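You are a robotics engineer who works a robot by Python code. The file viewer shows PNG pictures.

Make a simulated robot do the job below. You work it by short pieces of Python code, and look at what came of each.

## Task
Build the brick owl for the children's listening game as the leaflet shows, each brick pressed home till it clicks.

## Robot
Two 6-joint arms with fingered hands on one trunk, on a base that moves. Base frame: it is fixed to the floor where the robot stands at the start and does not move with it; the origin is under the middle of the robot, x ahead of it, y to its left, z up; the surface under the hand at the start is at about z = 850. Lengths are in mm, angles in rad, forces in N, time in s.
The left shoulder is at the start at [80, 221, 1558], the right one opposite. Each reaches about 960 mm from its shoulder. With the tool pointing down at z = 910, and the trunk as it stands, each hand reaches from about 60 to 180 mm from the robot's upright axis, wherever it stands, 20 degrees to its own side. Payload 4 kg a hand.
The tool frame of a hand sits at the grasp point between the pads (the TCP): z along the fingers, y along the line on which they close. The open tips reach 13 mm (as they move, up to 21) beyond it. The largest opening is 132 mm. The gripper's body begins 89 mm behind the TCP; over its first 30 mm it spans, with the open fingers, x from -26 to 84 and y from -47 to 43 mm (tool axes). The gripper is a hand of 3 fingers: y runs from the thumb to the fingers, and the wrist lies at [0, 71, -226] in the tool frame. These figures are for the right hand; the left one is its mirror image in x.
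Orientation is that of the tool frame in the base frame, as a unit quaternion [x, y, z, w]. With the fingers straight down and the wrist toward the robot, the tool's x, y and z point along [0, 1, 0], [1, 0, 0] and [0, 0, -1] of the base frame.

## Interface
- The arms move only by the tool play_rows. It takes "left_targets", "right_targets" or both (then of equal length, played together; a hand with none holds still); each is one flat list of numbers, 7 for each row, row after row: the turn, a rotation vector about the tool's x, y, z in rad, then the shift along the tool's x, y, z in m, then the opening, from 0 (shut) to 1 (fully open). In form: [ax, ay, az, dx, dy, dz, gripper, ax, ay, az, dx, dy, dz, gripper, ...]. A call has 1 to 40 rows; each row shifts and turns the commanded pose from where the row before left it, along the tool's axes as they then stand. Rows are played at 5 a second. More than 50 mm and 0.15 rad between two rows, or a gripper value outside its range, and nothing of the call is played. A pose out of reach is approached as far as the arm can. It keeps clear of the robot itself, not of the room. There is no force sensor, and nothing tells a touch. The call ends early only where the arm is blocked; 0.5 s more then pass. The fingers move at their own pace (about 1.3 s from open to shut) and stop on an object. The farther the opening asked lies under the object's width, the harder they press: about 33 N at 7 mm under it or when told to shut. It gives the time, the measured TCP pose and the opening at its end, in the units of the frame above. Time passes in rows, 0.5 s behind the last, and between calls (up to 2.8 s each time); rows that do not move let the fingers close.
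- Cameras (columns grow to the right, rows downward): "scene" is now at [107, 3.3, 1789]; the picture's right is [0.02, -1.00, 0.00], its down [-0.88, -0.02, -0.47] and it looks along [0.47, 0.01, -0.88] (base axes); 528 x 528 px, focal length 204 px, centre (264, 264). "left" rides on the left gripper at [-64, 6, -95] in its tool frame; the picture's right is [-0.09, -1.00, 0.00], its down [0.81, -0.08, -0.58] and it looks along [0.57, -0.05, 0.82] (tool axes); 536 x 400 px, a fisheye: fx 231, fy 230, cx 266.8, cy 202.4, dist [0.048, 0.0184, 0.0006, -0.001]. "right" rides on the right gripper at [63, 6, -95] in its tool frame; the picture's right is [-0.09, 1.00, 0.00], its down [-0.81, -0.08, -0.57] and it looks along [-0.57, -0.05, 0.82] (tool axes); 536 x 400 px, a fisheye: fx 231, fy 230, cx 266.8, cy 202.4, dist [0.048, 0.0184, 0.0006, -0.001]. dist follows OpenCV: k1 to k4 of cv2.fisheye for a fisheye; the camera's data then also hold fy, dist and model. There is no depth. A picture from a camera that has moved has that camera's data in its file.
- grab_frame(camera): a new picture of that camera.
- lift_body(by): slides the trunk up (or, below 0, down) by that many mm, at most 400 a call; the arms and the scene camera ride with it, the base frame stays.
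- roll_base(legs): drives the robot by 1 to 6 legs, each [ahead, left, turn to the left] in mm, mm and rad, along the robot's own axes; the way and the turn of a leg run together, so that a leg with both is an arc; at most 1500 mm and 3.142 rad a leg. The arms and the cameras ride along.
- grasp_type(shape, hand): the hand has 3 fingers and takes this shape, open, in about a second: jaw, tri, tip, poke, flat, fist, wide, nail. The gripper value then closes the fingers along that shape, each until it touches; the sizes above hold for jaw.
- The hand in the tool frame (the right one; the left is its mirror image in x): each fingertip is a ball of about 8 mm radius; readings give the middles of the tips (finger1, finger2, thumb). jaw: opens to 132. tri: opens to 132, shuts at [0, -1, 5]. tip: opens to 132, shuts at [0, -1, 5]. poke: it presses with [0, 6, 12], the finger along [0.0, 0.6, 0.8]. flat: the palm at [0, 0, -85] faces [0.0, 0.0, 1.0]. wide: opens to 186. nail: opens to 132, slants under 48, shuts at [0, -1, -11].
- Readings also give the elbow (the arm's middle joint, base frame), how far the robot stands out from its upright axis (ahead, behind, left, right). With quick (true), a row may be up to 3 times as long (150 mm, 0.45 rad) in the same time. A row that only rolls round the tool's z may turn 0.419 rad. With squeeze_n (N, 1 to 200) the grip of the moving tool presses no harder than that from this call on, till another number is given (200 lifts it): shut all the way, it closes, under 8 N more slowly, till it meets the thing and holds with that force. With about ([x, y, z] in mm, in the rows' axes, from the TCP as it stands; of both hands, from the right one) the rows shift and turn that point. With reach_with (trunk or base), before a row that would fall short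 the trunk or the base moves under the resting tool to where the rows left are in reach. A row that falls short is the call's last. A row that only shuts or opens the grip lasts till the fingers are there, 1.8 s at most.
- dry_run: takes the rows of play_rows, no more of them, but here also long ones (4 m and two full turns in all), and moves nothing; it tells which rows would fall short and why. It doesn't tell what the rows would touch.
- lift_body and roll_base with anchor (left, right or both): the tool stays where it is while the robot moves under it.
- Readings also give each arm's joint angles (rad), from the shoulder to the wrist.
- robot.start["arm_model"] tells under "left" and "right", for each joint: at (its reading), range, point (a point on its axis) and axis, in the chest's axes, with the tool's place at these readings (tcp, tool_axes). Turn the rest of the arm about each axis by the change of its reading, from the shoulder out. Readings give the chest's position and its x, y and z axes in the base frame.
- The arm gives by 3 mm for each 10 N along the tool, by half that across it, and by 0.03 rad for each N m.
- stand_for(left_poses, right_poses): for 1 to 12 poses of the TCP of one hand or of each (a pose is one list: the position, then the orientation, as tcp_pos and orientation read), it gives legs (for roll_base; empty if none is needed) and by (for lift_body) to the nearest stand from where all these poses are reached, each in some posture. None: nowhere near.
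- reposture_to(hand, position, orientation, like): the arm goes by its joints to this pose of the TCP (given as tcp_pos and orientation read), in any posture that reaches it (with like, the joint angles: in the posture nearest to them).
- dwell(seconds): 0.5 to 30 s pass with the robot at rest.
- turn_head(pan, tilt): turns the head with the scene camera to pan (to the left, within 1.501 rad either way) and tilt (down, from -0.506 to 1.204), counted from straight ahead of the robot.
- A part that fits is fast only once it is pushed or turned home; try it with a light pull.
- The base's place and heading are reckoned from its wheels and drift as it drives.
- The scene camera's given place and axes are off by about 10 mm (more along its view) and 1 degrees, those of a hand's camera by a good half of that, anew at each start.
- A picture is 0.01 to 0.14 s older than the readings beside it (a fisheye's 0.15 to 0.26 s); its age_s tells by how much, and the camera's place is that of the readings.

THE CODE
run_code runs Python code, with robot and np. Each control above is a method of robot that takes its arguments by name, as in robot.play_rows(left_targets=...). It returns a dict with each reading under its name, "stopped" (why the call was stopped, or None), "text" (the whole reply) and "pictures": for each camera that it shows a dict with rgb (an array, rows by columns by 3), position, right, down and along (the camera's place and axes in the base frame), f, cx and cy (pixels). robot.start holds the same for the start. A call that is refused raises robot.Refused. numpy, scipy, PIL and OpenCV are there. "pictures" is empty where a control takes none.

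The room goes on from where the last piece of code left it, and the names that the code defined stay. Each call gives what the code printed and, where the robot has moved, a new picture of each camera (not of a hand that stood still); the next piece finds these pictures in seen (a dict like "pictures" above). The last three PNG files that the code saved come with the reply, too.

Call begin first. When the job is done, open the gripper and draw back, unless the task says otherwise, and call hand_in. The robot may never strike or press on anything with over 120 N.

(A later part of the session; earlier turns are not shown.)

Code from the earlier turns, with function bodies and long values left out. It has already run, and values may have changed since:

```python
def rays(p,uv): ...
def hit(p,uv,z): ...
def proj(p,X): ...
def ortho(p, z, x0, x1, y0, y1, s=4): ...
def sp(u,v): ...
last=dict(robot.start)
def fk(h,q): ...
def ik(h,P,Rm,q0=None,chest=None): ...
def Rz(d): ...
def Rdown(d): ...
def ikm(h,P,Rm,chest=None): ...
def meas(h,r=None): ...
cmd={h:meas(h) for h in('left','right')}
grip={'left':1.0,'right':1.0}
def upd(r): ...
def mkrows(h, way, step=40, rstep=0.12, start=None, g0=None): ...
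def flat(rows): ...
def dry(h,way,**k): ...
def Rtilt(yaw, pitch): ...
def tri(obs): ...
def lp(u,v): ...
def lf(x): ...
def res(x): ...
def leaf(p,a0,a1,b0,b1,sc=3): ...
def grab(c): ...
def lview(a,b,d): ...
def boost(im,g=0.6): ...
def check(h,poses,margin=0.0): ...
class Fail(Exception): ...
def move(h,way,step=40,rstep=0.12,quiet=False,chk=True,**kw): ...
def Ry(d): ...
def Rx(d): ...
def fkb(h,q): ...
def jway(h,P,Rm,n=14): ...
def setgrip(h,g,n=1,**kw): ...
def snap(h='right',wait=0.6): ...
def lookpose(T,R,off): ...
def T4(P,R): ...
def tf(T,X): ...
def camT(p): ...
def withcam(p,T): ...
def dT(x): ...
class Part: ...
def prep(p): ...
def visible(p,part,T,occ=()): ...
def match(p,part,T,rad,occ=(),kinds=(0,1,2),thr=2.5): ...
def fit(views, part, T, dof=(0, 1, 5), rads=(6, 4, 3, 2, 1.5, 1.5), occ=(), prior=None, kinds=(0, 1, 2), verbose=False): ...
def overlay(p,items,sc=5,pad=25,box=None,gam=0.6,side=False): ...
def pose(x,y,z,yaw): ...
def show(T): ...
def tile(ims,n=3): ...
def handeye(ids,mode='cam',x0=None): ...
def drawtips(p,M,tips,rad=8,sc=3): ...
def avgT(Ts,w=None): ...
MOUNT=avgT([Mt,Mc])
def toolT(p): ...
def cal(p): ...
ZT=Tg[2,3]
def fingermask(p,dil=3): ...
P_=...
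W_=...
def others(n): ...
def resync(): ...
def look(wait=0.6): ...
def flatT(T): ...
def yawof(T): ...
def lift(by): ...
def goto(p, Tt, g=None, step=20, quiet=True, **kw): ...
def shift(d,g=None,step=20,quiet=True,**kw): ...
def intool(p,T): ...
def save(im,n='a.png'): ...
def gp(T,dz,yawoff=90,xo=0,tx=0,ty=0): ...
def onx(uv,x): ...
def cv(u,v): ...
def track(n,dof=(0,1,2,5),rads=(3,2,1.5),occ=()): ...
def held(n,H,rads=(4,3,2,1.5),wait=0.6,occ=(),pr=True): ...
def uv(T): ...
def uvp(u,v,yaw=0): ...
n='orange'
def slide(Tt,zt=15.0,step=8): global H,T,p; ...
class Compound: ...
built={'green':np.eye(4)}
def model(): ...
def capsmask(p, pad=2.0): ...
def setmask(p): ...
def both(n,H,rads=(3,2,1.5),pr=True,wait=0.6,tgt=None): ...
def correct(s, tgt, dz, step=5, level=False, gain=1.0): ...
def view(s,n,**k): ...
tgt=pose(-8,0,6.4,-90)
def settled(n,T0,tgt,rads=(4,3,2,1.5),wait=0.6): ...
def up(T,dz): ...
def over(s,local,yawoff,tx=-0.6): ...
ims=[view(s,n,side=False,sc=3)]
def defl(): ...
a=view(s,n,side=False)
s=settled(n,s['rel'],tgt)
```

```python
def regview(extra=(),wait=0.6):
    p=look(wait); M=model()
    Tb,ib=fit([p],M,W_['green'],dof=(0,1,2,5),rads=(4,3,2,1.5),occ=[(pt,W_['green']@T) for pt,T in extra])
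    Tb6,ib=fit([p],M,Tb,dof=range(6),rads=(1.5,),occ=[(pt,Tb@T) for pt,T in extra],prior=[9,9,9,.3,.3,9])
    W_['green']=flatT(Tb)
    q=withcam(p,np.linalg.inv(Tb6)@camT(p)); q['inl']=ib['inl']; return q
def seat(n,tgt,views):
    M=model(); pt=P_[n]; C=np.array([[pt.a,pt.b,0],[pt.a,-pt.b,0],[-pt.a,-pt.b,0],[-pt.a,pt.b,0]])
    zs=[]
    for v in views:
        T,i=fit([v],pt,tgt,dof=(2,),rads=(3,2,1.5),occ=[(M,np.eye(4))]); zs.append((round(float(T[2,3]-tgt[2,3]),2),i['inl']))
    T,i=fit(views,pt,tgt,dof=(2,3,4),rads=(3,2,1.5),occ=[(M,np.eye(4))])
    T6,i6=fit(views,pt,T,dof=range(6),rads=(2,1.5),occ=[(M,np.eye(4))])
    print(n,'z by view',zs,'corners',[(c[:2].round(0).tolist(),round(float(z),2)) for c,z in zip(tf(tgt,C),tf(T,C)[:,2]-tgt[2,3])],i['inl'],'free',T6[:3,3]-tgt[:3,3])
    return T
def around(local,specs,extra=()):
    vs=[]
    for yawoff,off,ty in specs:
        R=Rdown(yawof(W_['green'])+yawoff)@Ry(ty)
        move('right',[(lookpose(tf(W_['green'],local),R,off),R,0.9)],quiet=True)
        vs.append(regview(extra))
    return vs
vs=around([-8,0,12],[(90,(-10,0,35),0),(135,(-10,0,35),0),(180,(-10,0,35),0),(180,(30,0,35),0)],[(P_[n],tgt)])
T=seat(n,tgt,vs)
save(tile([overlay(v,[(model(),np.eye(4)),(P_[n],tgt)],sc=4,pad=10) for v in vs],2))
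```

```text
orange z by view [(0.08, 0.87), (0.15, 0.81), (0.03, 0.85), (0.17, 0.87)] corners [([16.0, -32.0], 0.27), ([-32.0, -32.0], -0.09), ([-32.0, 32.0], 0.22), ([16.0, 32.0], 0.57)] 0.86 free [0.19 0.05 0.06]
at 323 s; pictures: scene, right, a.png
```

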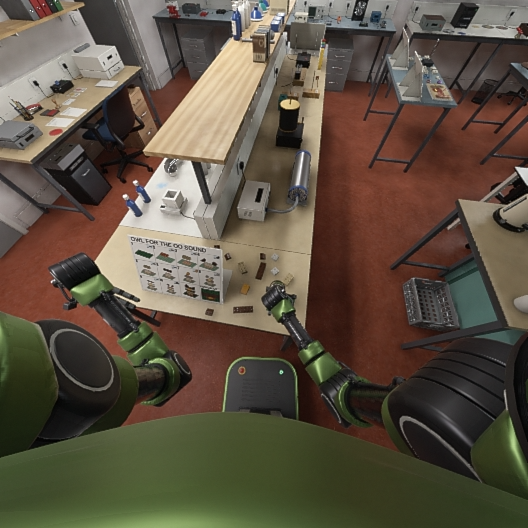

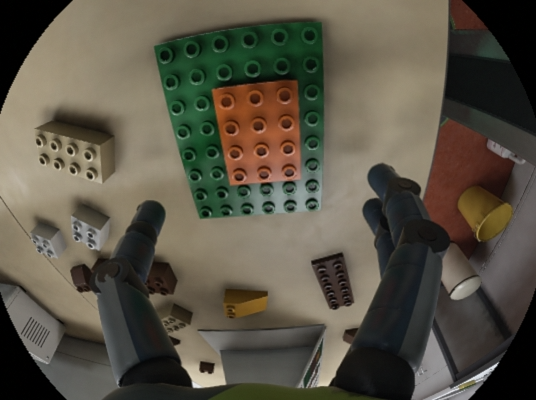

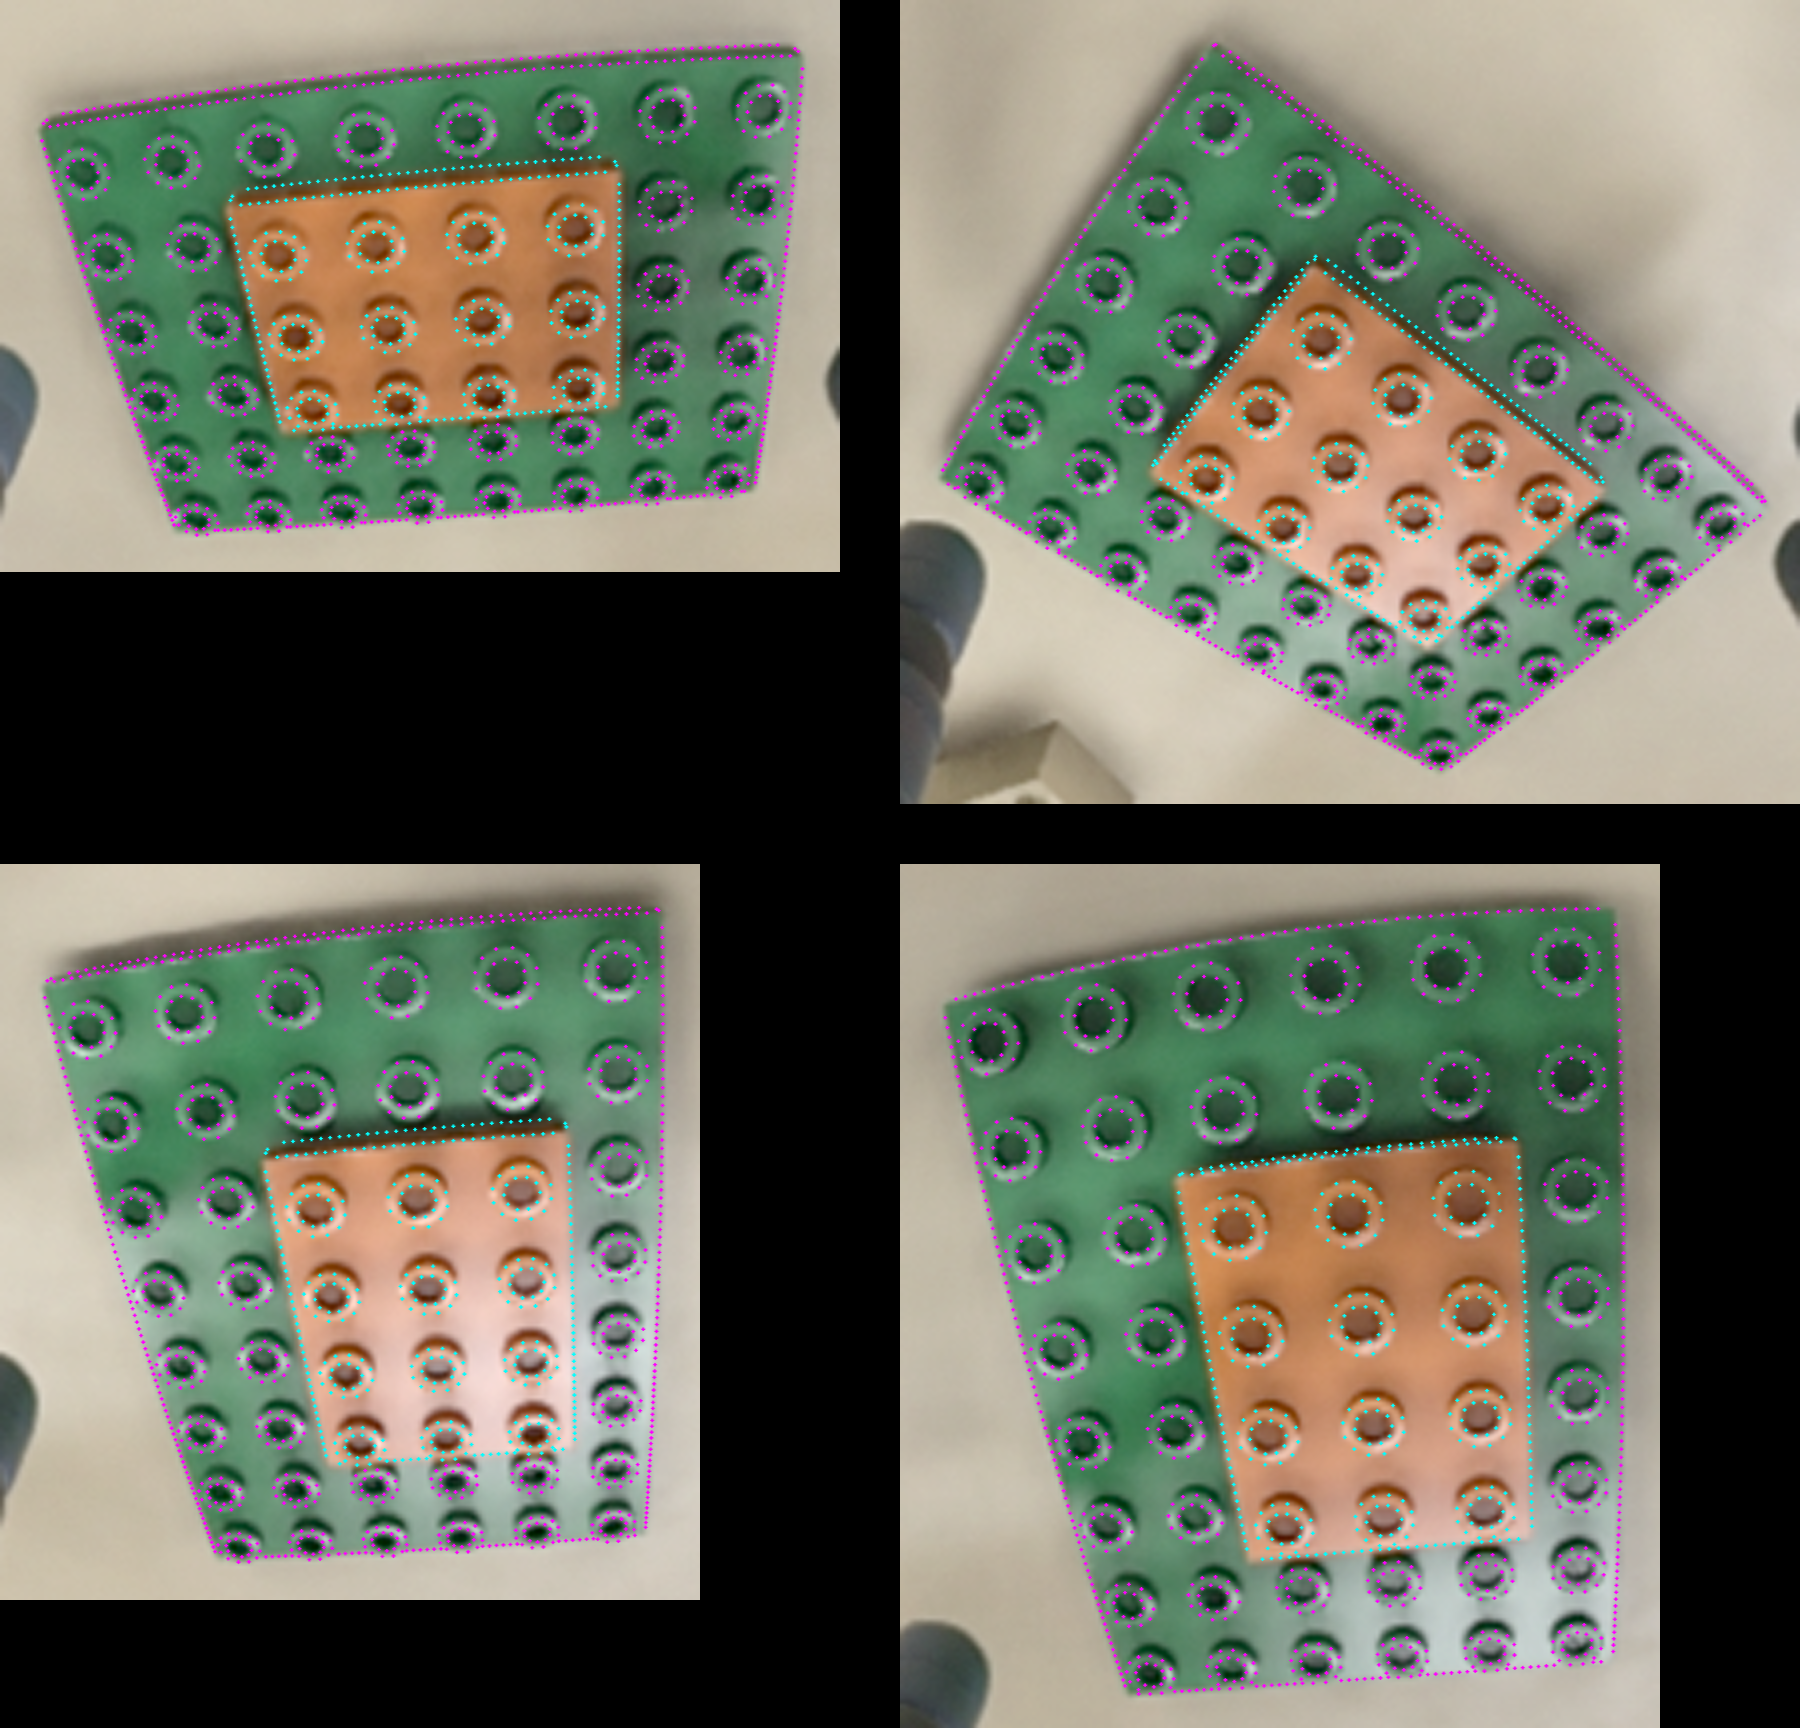

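```python
built['orange']=tgt
def loose(n): return [(P_[k],W_[k]) for k in P_ if k!=n and k not in built and np.linalg.norm(W_[k][:3,3]-W_[n][:3,3])<130]
def track(n,dof=(0,1,2,5),rads=(3,2,1.5),pr=True):
    T0=W_[n] if len(dof)==6 else flatT(W_[n])
    p=look(); T,i=fit([p],P_[n],T0,dof=dof,rads=rads,occ=loose(n),prior=[20,20,1.0 if len(dof)==4 else 9,1,1,30])
    if pr: print(n,'cmd z %.1f'%cmd['right'][0][2],show(T),'in tool',intool(p,T)[:3,3],i['med'],i['inl'],i['n'],'w',p['w'])
    if i['inl']<0.6:
        save(overlay(p,[(P_[n],T)],side=True,sc=4)); raise Fail('poor fit')
    W_[n]=T
    return p,T
def approach(n,yawoff,width,zt,xo=0,via=(),hover=58,ty=0):
    T=W_[n]; G_=gp(T,hover,yawoff,xo,-0.6,ty)
    move('right',list(via)+[(G_[:3,3],G_[:3,:3],width/132)],quiet=True)
    p,T=track(n,rads=(5,4,3,2,1.5))
    for z,st in((40,10),(zt+7,5),(zt,4)):
        goto(p,gp(T,z,yawoff,xo,-0.6,ty),step=st); p,T=track(n)
    return p,T
def grasp(n,sq=10,up_=4):
    setgrip('right',0.0,squeeze_n=sq)
    p,T=track(n); H=intool(p,T)
    shift([0,0,up_],step=4)
    p,T,H2=held(n,H,rads=(3,2,1.5))
    if abs(H2[2,3]-H[2,3])>1.5: save(overlay(p,[(P_[n],T)],side=True,sc=4)); raise Fail('slipped')
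    return p,T,H
n='tanA'; W_[n][2,3]=ZT
p,T=approach(n,180,73,19.5,via=[(cmd['right'][0]+[0,0,20],None)])
p,T,H=grasp(n)
save(overlay(p,[(P_[n],T)],side=True,sc=4))
```

```text
tanA cmd z 907.4 xyz [ 606.01 -273.52  849.05] yaw -35.12 pitch 0.00 roll 0.00 in tool [ 1.69 -0.65 58.28] 0.131 0.95 346 w 72.3
tanA cmd z 889.1 xyz [ 606.07 -273.79  849.1 ] yaw -35.19 pitch 0.00 roll 0.00 in tool [-0.77 -0.11 39.72] 0.159 0.96 338 w 72.3
tanA cmd z 875.9 xyz [ 605.11 -273.65  849.57] yaw -35.11 pitch 0.00 roll 0.00 in tool [-0.1  -0.51 26.34] 0.193 0.9 338 w 72.3
tanA cmd z 869.1 xyz [ 605.56 -273.38  849.98] yaw -35.31 pitch 0.00 roll 0.00 in tool [-0.02 -0.42 19.49] 0.201 0.92 335 w 72.3
tanA cmd z 869.1 xyz [ 604.74 -272.6   850.14] yaw -34.98 pitch 0.00 roll 0.00 in tool [-0.27  0.69 19.29] 0.206 0.93 284 w 58.7
t 332.3 xyz [ 604.41 -273.56  852.76] yaw -35.16 pitch -0.28 roll 0.76 in tool [-0.67  0.59 19.48] 0.184 0.94 w 58.7
at 332 s; pictures: scene, right, a.png
```

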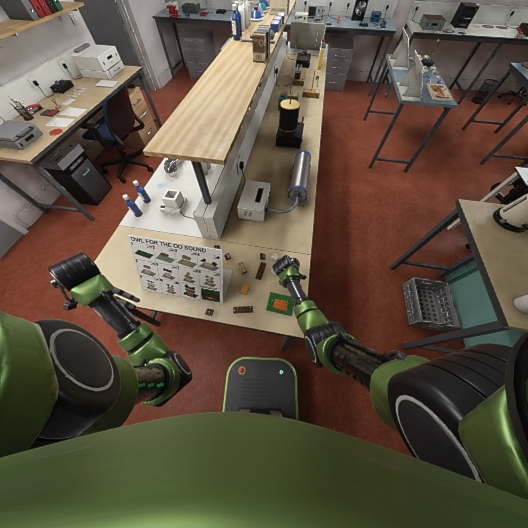

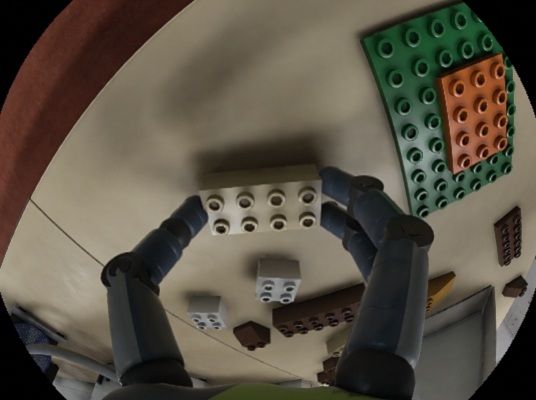

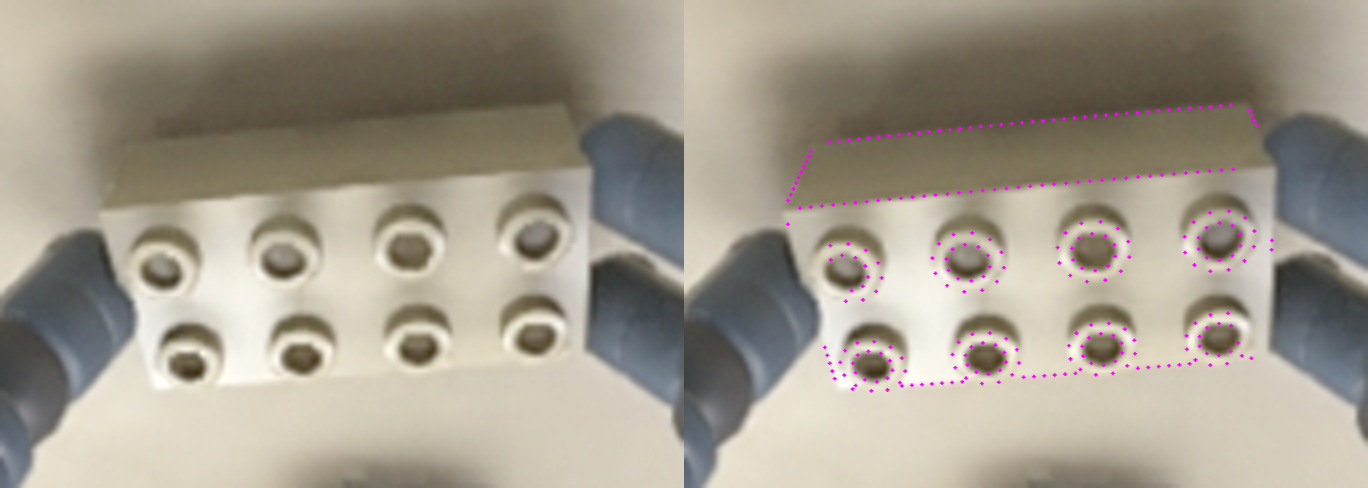

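```python
def hover(n,H,tgt,dz=22,via=()):
    Tt=W_['green']@up(tgt,dz)@np.linalg.inv(H)
    move('right',list(via)+[(Tt[:3,3],Tt[:3,:3])],step=25,rstep=0.1,quiet=True)
    s=both(n,H,tgt=tgt); return s
def lower(s,n,tgt,tol=0.35,dzs=(12,7.5),zend=6.0):
    for dz in dzs:
        correct(s,tgt,dz,step=4); s=both(n,s['H'],tgt=tgt)
    for k in range(6):
        correct(s,tgt,zend,step=3,gain=0.6); s=both(n,s['H'],tgt=tgt)
        if np.abs(s['err'][:2,3]).max()<tol and abs(yawof(s['err']))<0.5: break
    return s
tgt=pose(0,0,12.8,-90)
shift([0,0,45],step=10)
s=hover(n,H,tgt); s=lower(s,n,tgt)
save(view(s,n))
```

```text
cmdz 904.0 err xyz [-0.73  0.04 21.63] yaw 0.06 pitch 0.12 roll -0.08 | base [ 476.79 -236.1   849.13] -11.22 0.83 | H [-0.25  0.71 19.  ] 0.94 286
cmdz 894.4 err xyz [-0.26  0.5  12.76] yaw -0.06 pitch -0.43 roll -0.38 | base [ 477.81 -236.12  849.45] -11.30 0.85 | H [-0.28  0.55 19.01] 0.93 285
cmdz 889.1 err xyz [0.68 0.29 7.55] yaw 0.03 pitch -0.42 roll -0.38 | base [ 477.25 -235.8   850.  ] -11.29 0.87 | H [-0.33  0.54 19.04] 0.99 286
cmdz 887.5 err xyz [ 0.48 -0.3   5.76] yaw 0.03 pitch -1.02 roll -0.38 | base [ 476.74 -235.4   850.4 ] -11.26 0.85 | H [-0.35  0.56 18.82] 0.95 287
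cmdz 887.8 err xyz [ 0.46 -0.27  5.83] yaw 0.04 pitch -0.99 roll -0.27 | base [ 476.76 -235.4   850.36] -11.24 0.86 | H [-0.34  0.61 18.79] 0.96 287
cmdz 887.9 err xyz [-0.75  0.2   5.77] yaw 0.08 pitch -0.98 roll -0.29 | base [ 476.97 -235.79  850.25] -11.27 0.87 | H [-0.33  0.62 18.74] 0.98 287
cmdz 888.2 err xyz [-0.66  0.19  5.9 ] yaw 0.05 pitch -1.03 roll -0.32 | base [ 476.9  -235.82  850.26] -11.28 0.86 | H [-0.3   0.57 18.7 ] 0.98 287
cmdz 888.3 err xyz [0.39 0.18 6.24] yaw -0.01 pitch -1.04 roll -0.41 | base [ 476.51 -236.02  849.56] -11.26 0.87 | H [-0.36  0.55 18.81] 0.98 287
cmdz 888.0 err xyz [0.44 0.16 6.11] yaw -0.04 pitch -1.02 roll -0.43 | base [ 476.5  -236.01  849.5 ] -11.26 0.86 | H [-0.42  0.53 18.91] 0.96 287
at 346 s; pictures: scene, right, a.png
```

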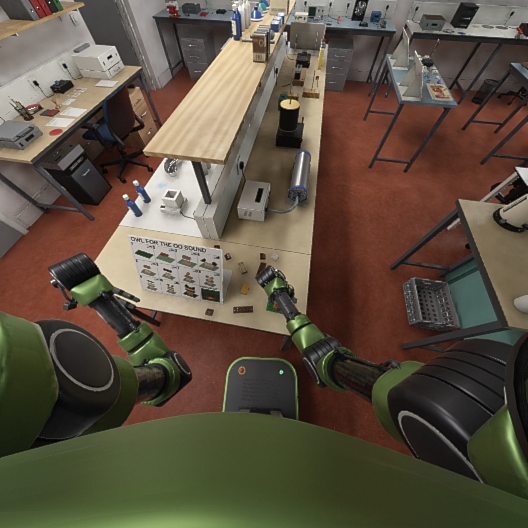

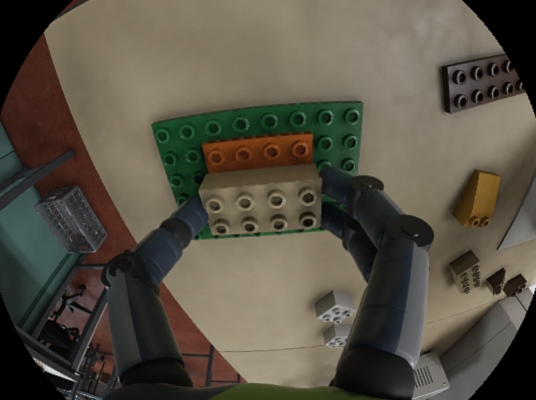

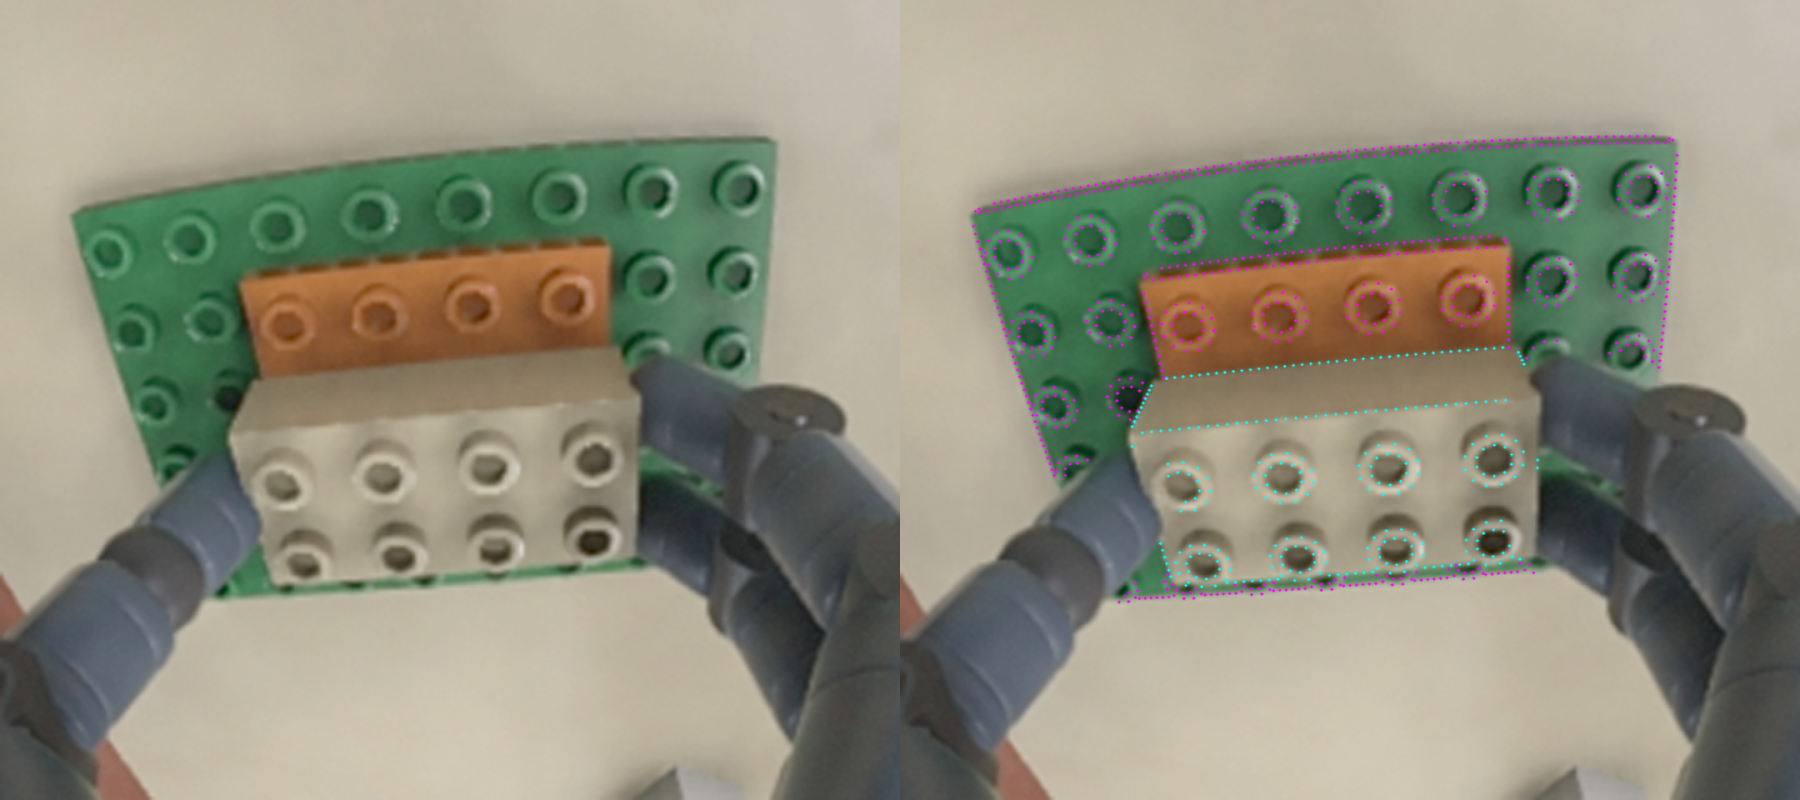

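```python
def setdown(s,n,tgt,push=2.0):
    shift([0,0,4.2-s['err'][2,3]],step=1.5); s=both(n,s['H'],tgt=tgt)
    shift([0,0,-push],step=1.0); s=both(n,s['H'],tgt=tgt); print('   defl %.1f'%defl())
    return s
def press(s,n,tgt,local,yawoff,dmax=17,tip=14.0,top=None,tx=-0.6,pre=8):
    # local: x,y of the TCP in the plate's frame
    top=tgt[2,3]+P_[n].H+4.55 if top is None else top
    z=top+s['err'][2,3]+tip
    goto(s['p'],over(s,[*local,z+pre],yawoff,tx),step=8); s=settled(n,s['rel'],tgt)
    goto(s['p'],over(s,[*local,z+2],yawoff,tx),step=3); s=settled(n,s['rel'],tgt)
    if np.abs(s['err'][:2,3]).max()>1.3: raise Fail('off')
    shift([0,0,-5],step=1.5); s=settled(n,s['rel'],tgt); print('    defl %.1f'%defl())
    ims=[view(s,n,side=False,sc=3)]
    for k in range(7):
        d=min(3.5,dmax-defl())
        if d<0.8: break
        shift([0,0,-d],step=1.5); s=settled(n,s['rel'],tgt); print('    defl %.1f'%defl(),last['right_tcp_pos'])
        if np.abs(s['err'][:2,3]).max()>2 or (defl()>12 and s['err'][2,3]>3.6): print('check'); break
    ims.append(view(s,n,side=False,sc=3))
    shift([0,0,defl()+8],step=3)
    return s,ims
s=setdown(s,n,tgt)
setgrip('right',70/132)
s=settled(n,s['rel'],tgt)
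```

```text
cmdz 886.1 err xyz [-0.32 -0.46  4.28] yaw 0.07 pitch -1.11 roll -0.31 | base [ 477.16 -236.59  848.39] -11.32 0.87 | H [-0.37  0.6  18.76] 0.94 287
cmdz 884.1 err xyz [ 0.26 -0.18  3.68] yaw -0.17 pitch -0.99 roll -0.33 | base [ 477.11 -236.08  850.57] -11.04 0.84 | H [-0.35  0.68 18.51] 0.96 286
   defl 0.8
cmdz 884.1 err xyz [ 0.03 -0.18  3.9 ] yaw -0.15 pitch -0.74 roll -0.53 | base [ 476.29 -236.1   849.32] -11.04 0.89 | H [-0.17  0.9  17.12] 0.96 320
at 350 s; pictures: scene, right
```

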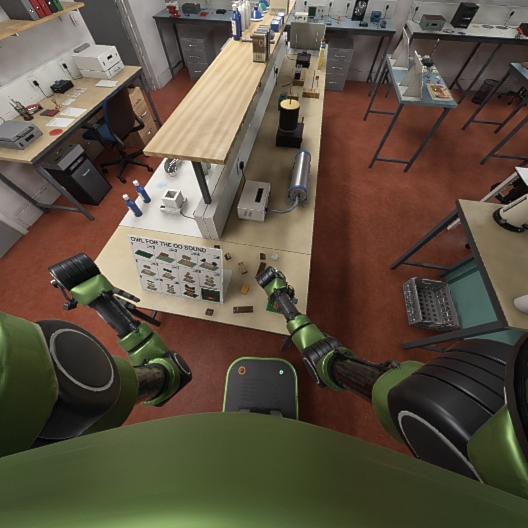

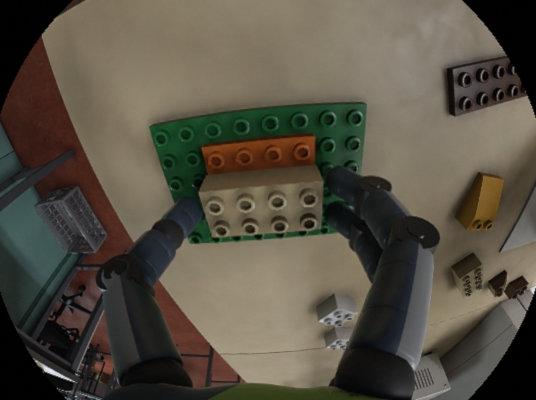

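```python
shift([0,0,32],step=8); setgrip('right',22/132,squeeze_n=200)
s=settled(n,s['rel'],tgt)
s,ims=press(s,n,tgt,(0,0),90)
setgrip('right',0.75)
vs=around([0,0,25],[(90,(-10,0,35),0),(135,(-10,0,35),0),(180,(-10,0,35),0)],[(P_[n],tgt)])
T=seat(n,tgt,vs)
save(tile(ims+[overlay(v,[(model(),np.eye(4)),(P_[n],tgt)],sc=3,pad=10) for v in vs[::2]],2))
```

```text
cmdz 916.1 err xyz [-0.2  -0.05  4.68] yaw -0.07 pitch -0.84 roll -0.34 | base [ 476.12 -236.24  850.2 ] -11.03 0.83 | H [ 0.71  0.19 48.91] 0.96 244
cmdz 913.0 err xyz [-0.1  -0.18  4.33] yaw -0.02 pitch -0.75 roll -0.32 | base [ 476.17 -236.19  849.66] -11.06 0.84 | H [ 0.36 -0.59 45.77] 0.93 241
cmdz 907.3 err xyz [-0.04 -0.25  4.15] yaw -0.36 pitch -0.64 roll -0.66 | base [ 475.87 -237.03  848.87] -11.07 0.86 | H [ 0.25 -0.78 40.29] 0.92 227
cmdz 902.3 err xyz [-0.08 -0.23  4.12] yaw -0.41 pitch -0.61 roll -0.14 | base [ 476.51 -235.84  849.82] -11.00 0.84 | H [ 0.25 -0.44 37.47] 0.91 222
    defl 1.7
cmdz 898.8 err xyz [-0.07 -0.23  3.67] yaw -0.31 pitch -0.26 roll -0.42 | base [ 475.48 -235.29  849.24] -10.97 0.83 | H [ 0.22 -1.68 35.52] 0.96 203
    defl 2.4 [475.5, -235.1, 901.2]
cmdz 895.3 err xyz [-0.02 -0.2   3.36] yaw -0.47 pitch 0.13 roll -0.59 | base [ 475.64 -235.68  849.7 ] -10.99 0.84 | H [ 0.5  -1.63 35.68] 0.95 208
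    defl 6.2 [475.7, -235.1, 901.5]
cmdz 891.8 err xyz [-0.12 -0.19  1.29] yaw -0.21 pitch -0.39 roll -0.76 | base [ 476.33 -236.77  849.91] -11.10 0.85 | H [ 0.5  -1.45 35.16] 0.93 206
    defl 6.9 [476.0, -236.4, 898.7]
cmdz 888.3 err xyz [-0.14 -0.11  0.89] yaw -0.24 pitch -0.77 roll -0.36 | base [ 476.54 -236.03  848.85] -10.99 0.88 | H [ 0.42 -2.53 35.54] 0.92 209
    defl 9.3 [477.9, -234.2, 897.6]
cmdz 884.8 err xyz [-0.19 -0.11  0.99] yaw -0.30 pitch -0.86 roll -0.42 | base [ 476.86 -235.84  848.94] -11.06 0.85 | H [ 0.49 -2.27 35.37] 0.92 206
    defl 12.7 [477.9, -234.5, 897.5]
cmdz 881.3 err xyz [-0.06 -0.19  0.74] yaw -0.24 pitch -0.84 roll -0.26 | base [ 477.39 -235.69  849.73] -11.07 0.85 | H [ 0.42 -1.95 35.55] 0.94 207
    defl 17.3 [477.1, -234.8, 898.6]
tanA z by view [(0.72, 0.48), (0.32, 0.5), (-0.63, 0.41)] corners [([16.0, -32.0], 0.27), ([-16.0, -32.0], 0.23), ([-16.0, 32.0], 0.83), ([16.0, 32.0], 0.86)] 0.45 free [ 0.25 -0.84  0.24]
at 378 s; pictures: scene, right, a.png
```

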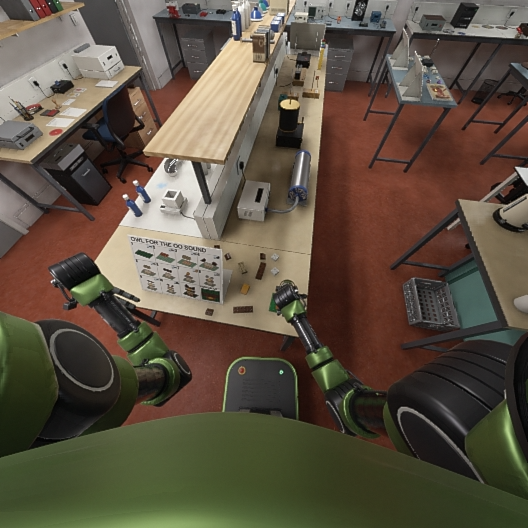

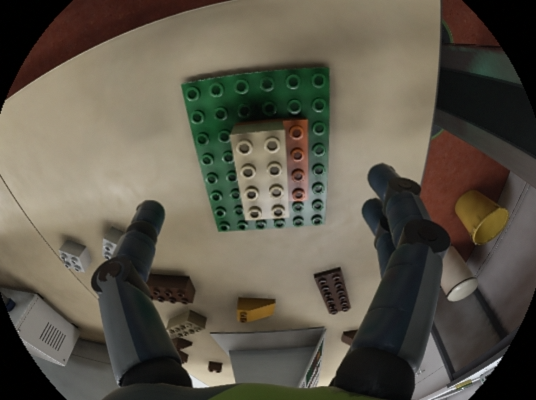

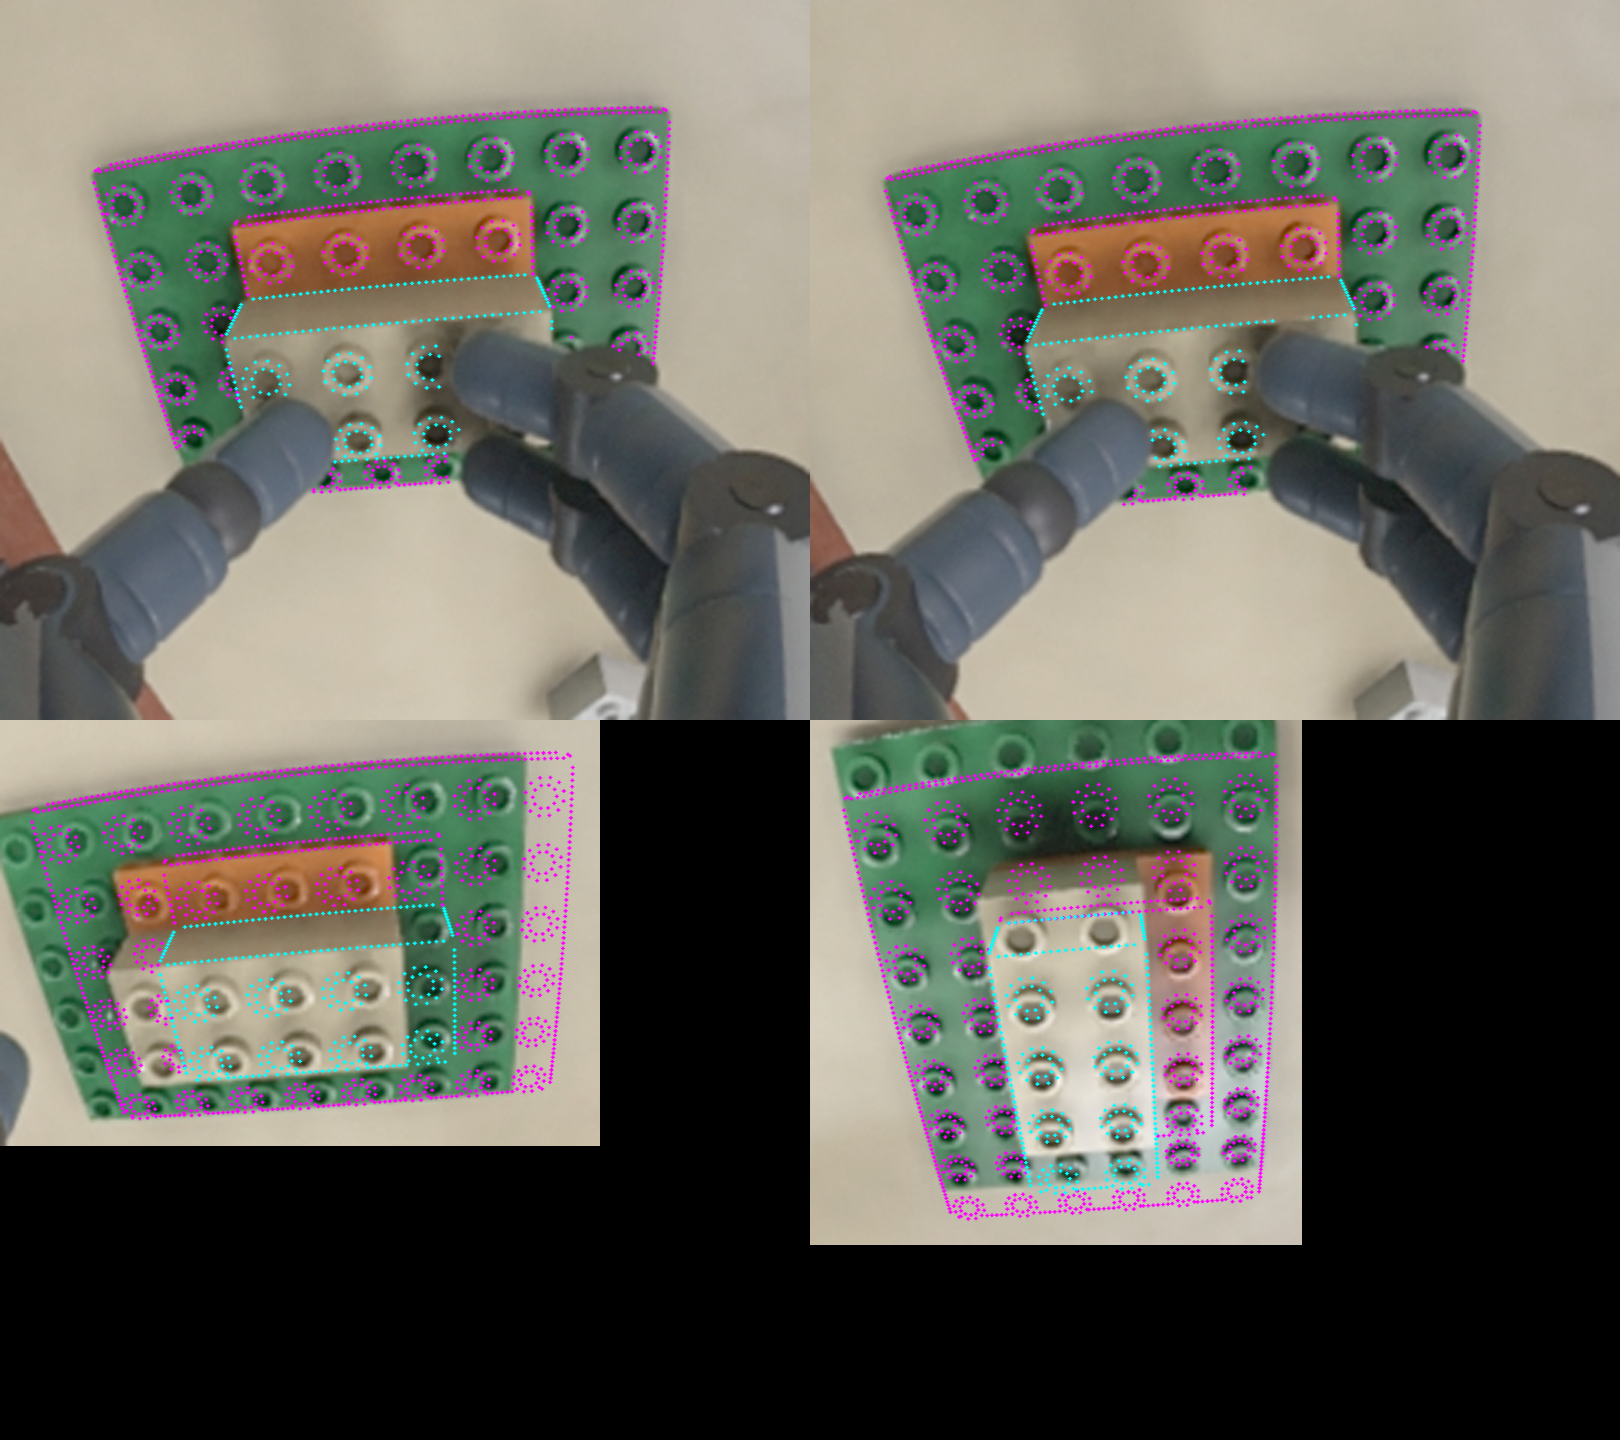

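```python
def search(p,part,T0,rng=20,st=4,occ=(),yaws=(0,)):
    res=[]
    for dy in yaws:
      for a in np.arange(-rng,rng+.1,st):
        for b in np.arange(-rng,rng+.1,st):
            T=T0@pose(a,b,0,dy); m=match(p,part,T,3,occ,kinds=(0,),thr=8); res.append(((m['w']**2).sum()/max(m['nvis'],1),a,b,dy))
    res.sort(reverse=True); out=[]
    for sc,a,b,dy in res[:4]:
        T,i=fit([p],part,T0@pose(a,b,0,dy),dof=(0,1,2,5),rads=(5,4,3,2,1.5),occ=occ,prior=[20,20,1,1,1,30]); out.append((i['inl'],T))
    out.sort(key=lambda x:-x[0]); return out[0][1],out[0][0]
p=look(); MM=Compound(model().items+[(P_[n],tgt)])
T,inl=search(p,MM,pose(476.5,-248,ZT,-11),rng=8); print(show(T),inl); W_['green']=T
vs=around([0,0,25],[(180,(-20,0,35),0),(135,(-20,0,35),0),(90,(-20,0,35),0)],[(P_[n],tgt)]); print([v['inl'] for v in vs])
T=seat(n,tgt,vs)
save(tile([overlay(v,[(model(),np.eye(4)),(P_[n],tgt)],sc=5,pad=10) for v in vs[::2]],2))
```

```text
xyz [ 473.13 -248.93  849.45] yaw -11.25 pitch 0.00 roll 0.00 0.86
[0.86, 0.81, 0.89]
tanA z by view [(0.15, 0.84), (0.39, 0.84), (0.19, 0.88)] corners [([16.0, -32.0], 0.35), ([-16.0, -32.0], 0.21), ([-16.0, 32.0], 0.48), ([16.0, 32.0], 0.62)] 0.86 free [ 0.2  -0.    0.34]
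at 385 s; pictures: scene, right, a.png
```

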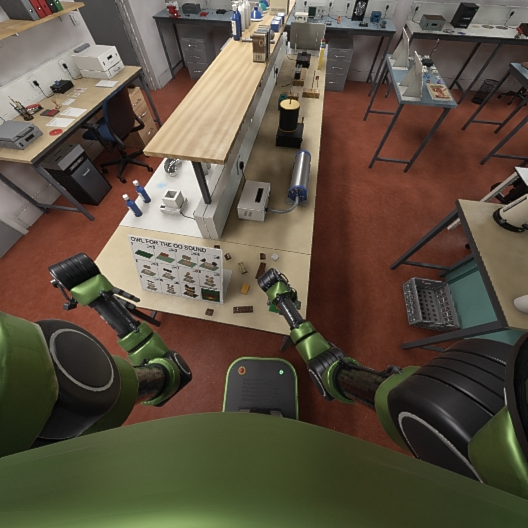

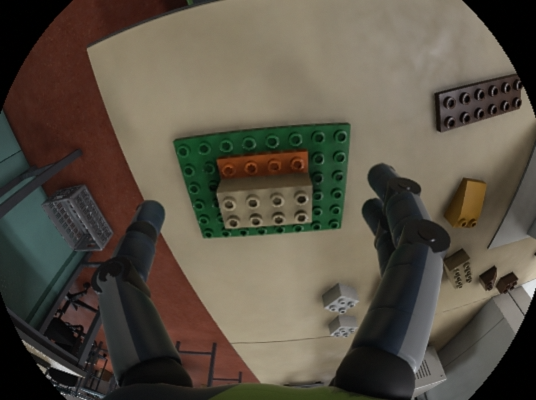

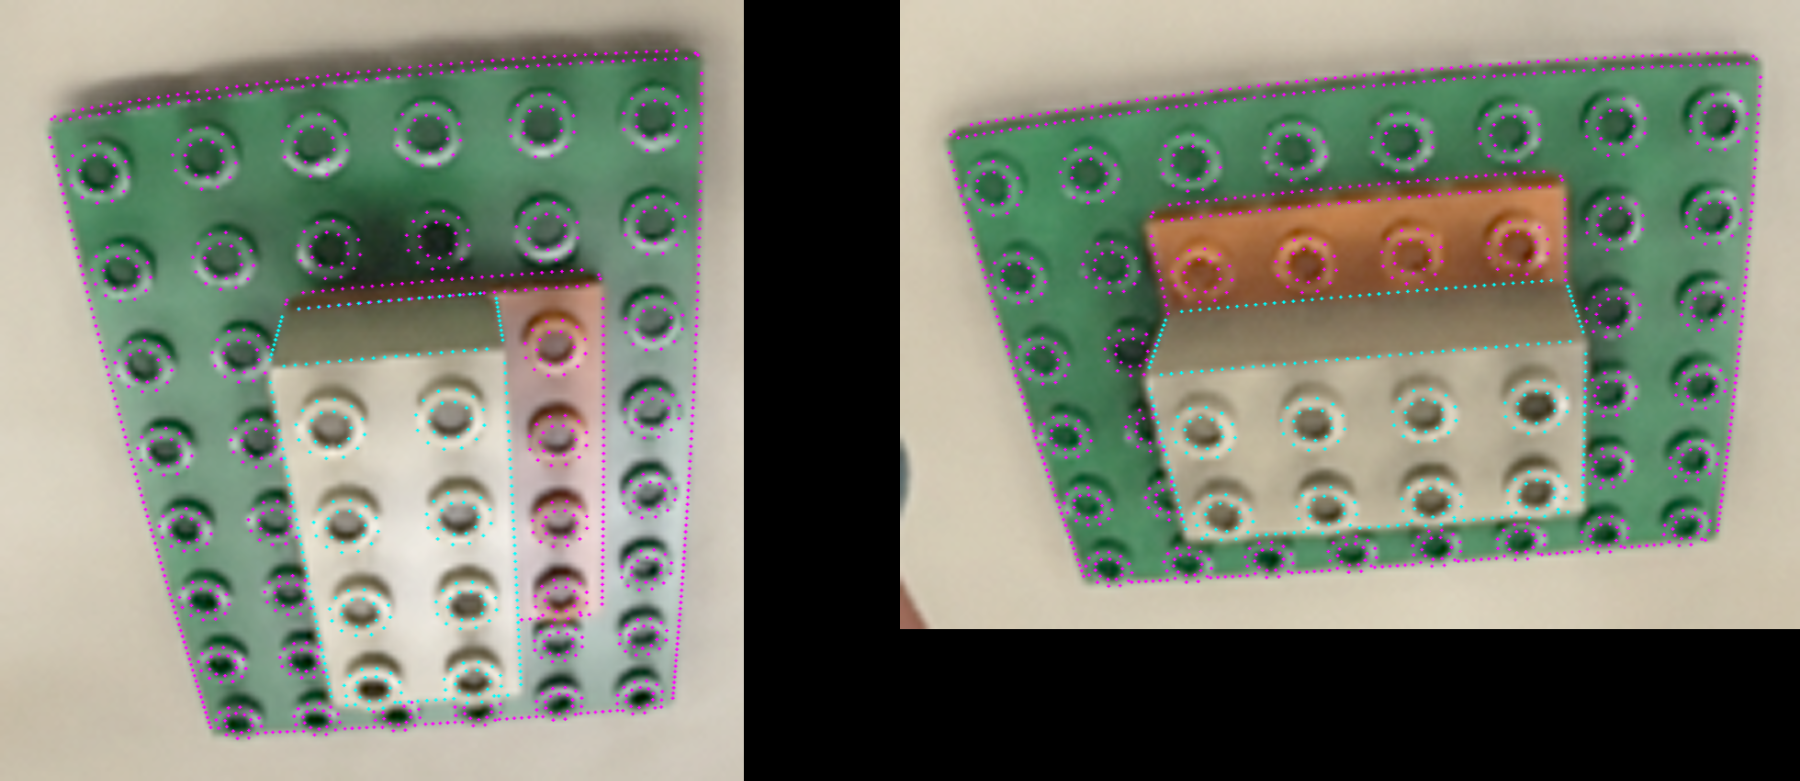

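```python
built['tanA']=tgt
R=Rdown(yawof(W_['green'])+135)
move('right',[(tf(W_['green'],[0,0,95]),R)])
r=upd(robot.grasp_type(shape='poke',hand='right')); print(r['right_gripper_width'],r['right_fingertips']); grip['right']=1.0
p=look(); a=drawtips(p,MOUNT,p['tips']); print(p['tips'])
setgrip('right',0.0); p=look(); print(p['w'],p['tips'])
save(tile([a[300:1200,200:1400],drawtips(p,MOUNT,p['tips'])[300:1200,200:1400]],2))
```

```text
right t 387.0 pos [ 472.2 -249.1  944.4] err [-1.39 -0.2   0.16] rot err(deg) [0.41 0.24 0.2 ] w 118.2
0.0 [[12.0, 13.2, -21.0], [-12.7, 13.5, -21.3], [0.4, 27.1, -12.3]]
[[ 12.   14.2 -22.1]
 [-11.6  14.  -22.1]
 [ -0.3  26.2 -14.5]]
0.0 [[ 11.7  13.1 -22.2]
 [-11.6  14.  -22.1]
 [ -0.3  26.2 -14.5]]
at 390 s; pictures: scene, right, a.png
```

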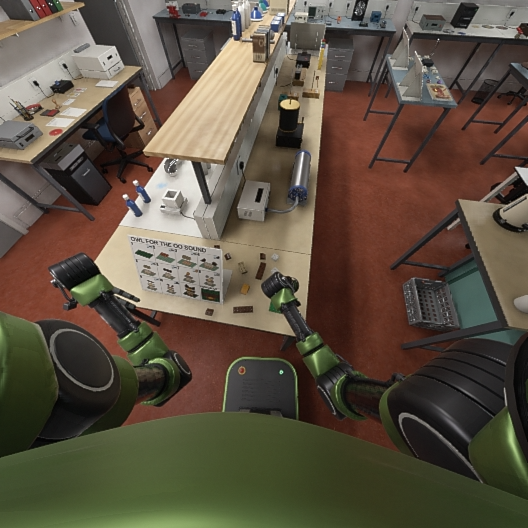

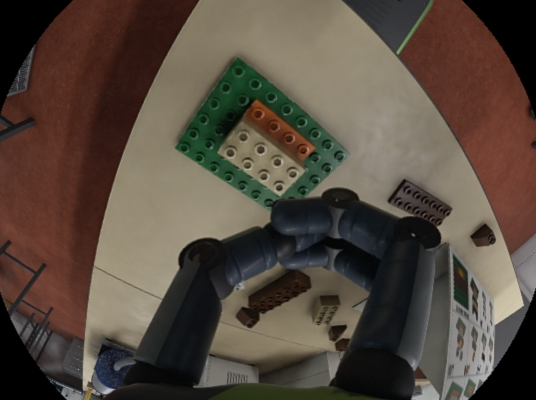

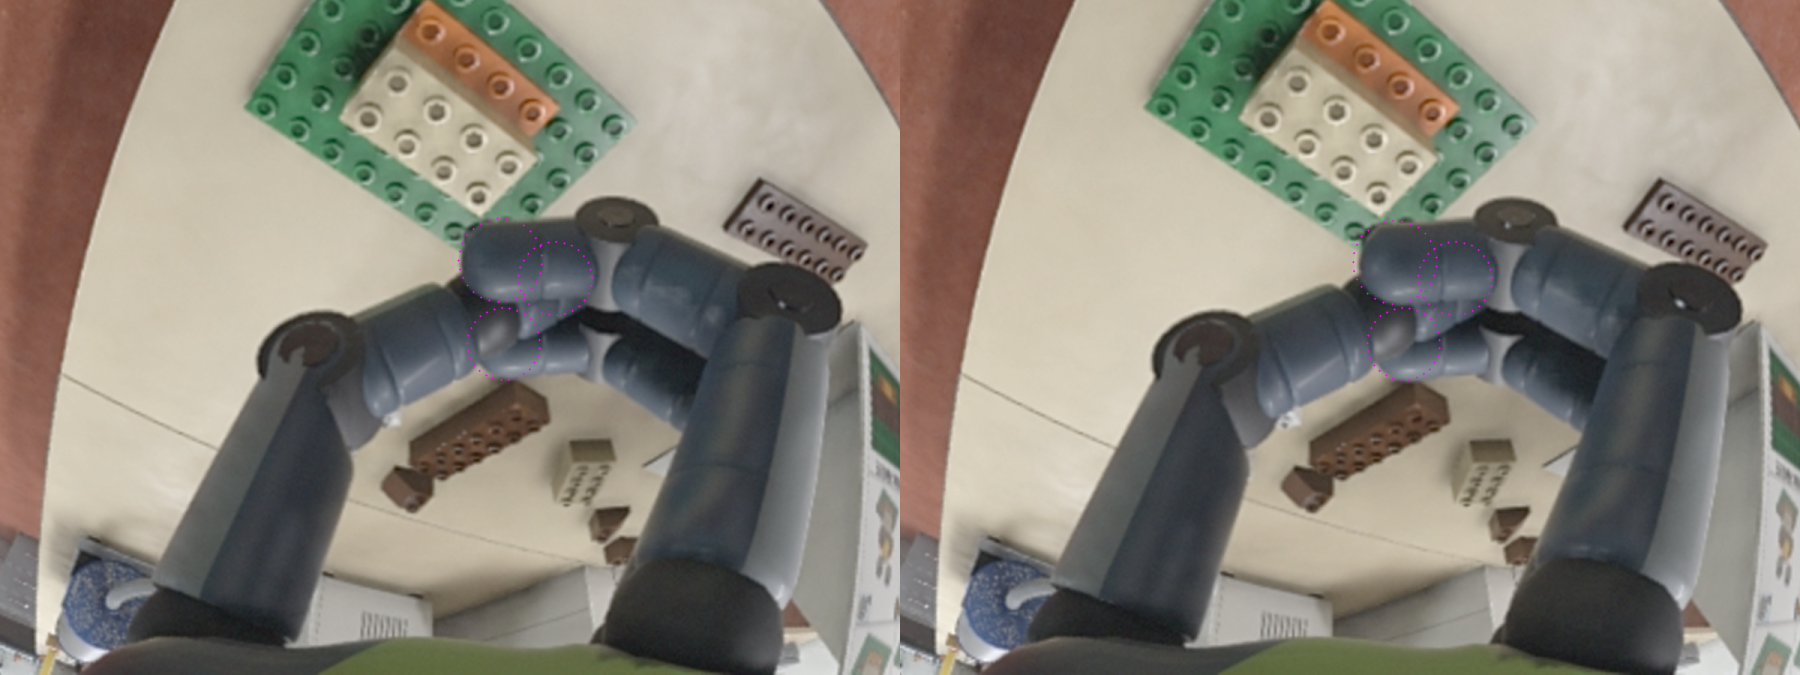

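```python
r=upd(robot.grasp_type(shape='jaw',hand='right')); print(r['right_gripper_width'],r['right_fingertips']); grip['right']=1.0
r=upd(robot.dwell(seconds=1)); print(r['right_gripper_width'],r['right_fingertips'])
setgrip('right',0.3); print(last['right_fingertips'])
r=upd(robot.grasp_type(shape='poke',hand='right')); print(r['text'][:900])
r=upd(robot.dwell(seconds=2)); print(r['right_gripper_width'],r['right_fingertips'])
```

```text
130.5 [[11.7, 68.0, 7.2], [-11.5, 70.0, 7.7], [0.4, -68.8, 6.9]]
131.0 [[12.0, 74.2, 4.7], [-11.8, 73.6, 5.3], [1.1, -75.3, 3.6]]
[[11.9, 27.7, 4.7], [-11.5, 28.5, 4.6], [0.2, -28.4, 3.9]]
time_s: 395.7
left_tcp_pos: [383.3, 368.5, 1150.4]
left_orientation: [0.991, -0.131, 0.001, -0.002]
left_gripper_width: 183.8
left_shape: wide
left_fingertips: [[-11.4, 100.8, -11.5], [12.3, 101.1, -12.2], [0.0, -101.7, -13.6]]
left_joint angles: [0.766, -0.014, 0.0, 2.227, -0.342, -1.581, -2.71]
left_elbow: [146.3, 94.7, 1201.5]
right_tcp_pos: [472.0, -249.2, 944.2]
right_orientation: [-0.292, 0.956, 0.004, 0.0]
right_gripper_width: 0.0
right_shape: poke
right_fingertips: [[11.8, 11.9, -21.0], [-12.4, 12.7, -20.3], [0.5, 25.9, -11.9]]
right_joint angles: [-0.525, -0.063, 0.0, 1.656, -0.688, -1.541, -1.637]
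right_elbow: [136.3, -363.4, 1202.1]
trunk travel left (down, up): [-831.0, 9.0]
robot x, y, heading: [47.6, -151.4, -0.003]
stands out: [471.0, 290.0, 633.0, 318.0]
chest position: [46.0, -148.2, 1578.6]
chest axes: [[1.0, -0.0045, -0.0014], [0.0045, 1.0, -0.0008], [0.0014, 0.0008, 1
0.0 [[11.7, 14.0, -21.7], [-11.7, 12.6, -21.1], [0.1, 25.6, -12.9]]
at 398 s; pictures: scene
```

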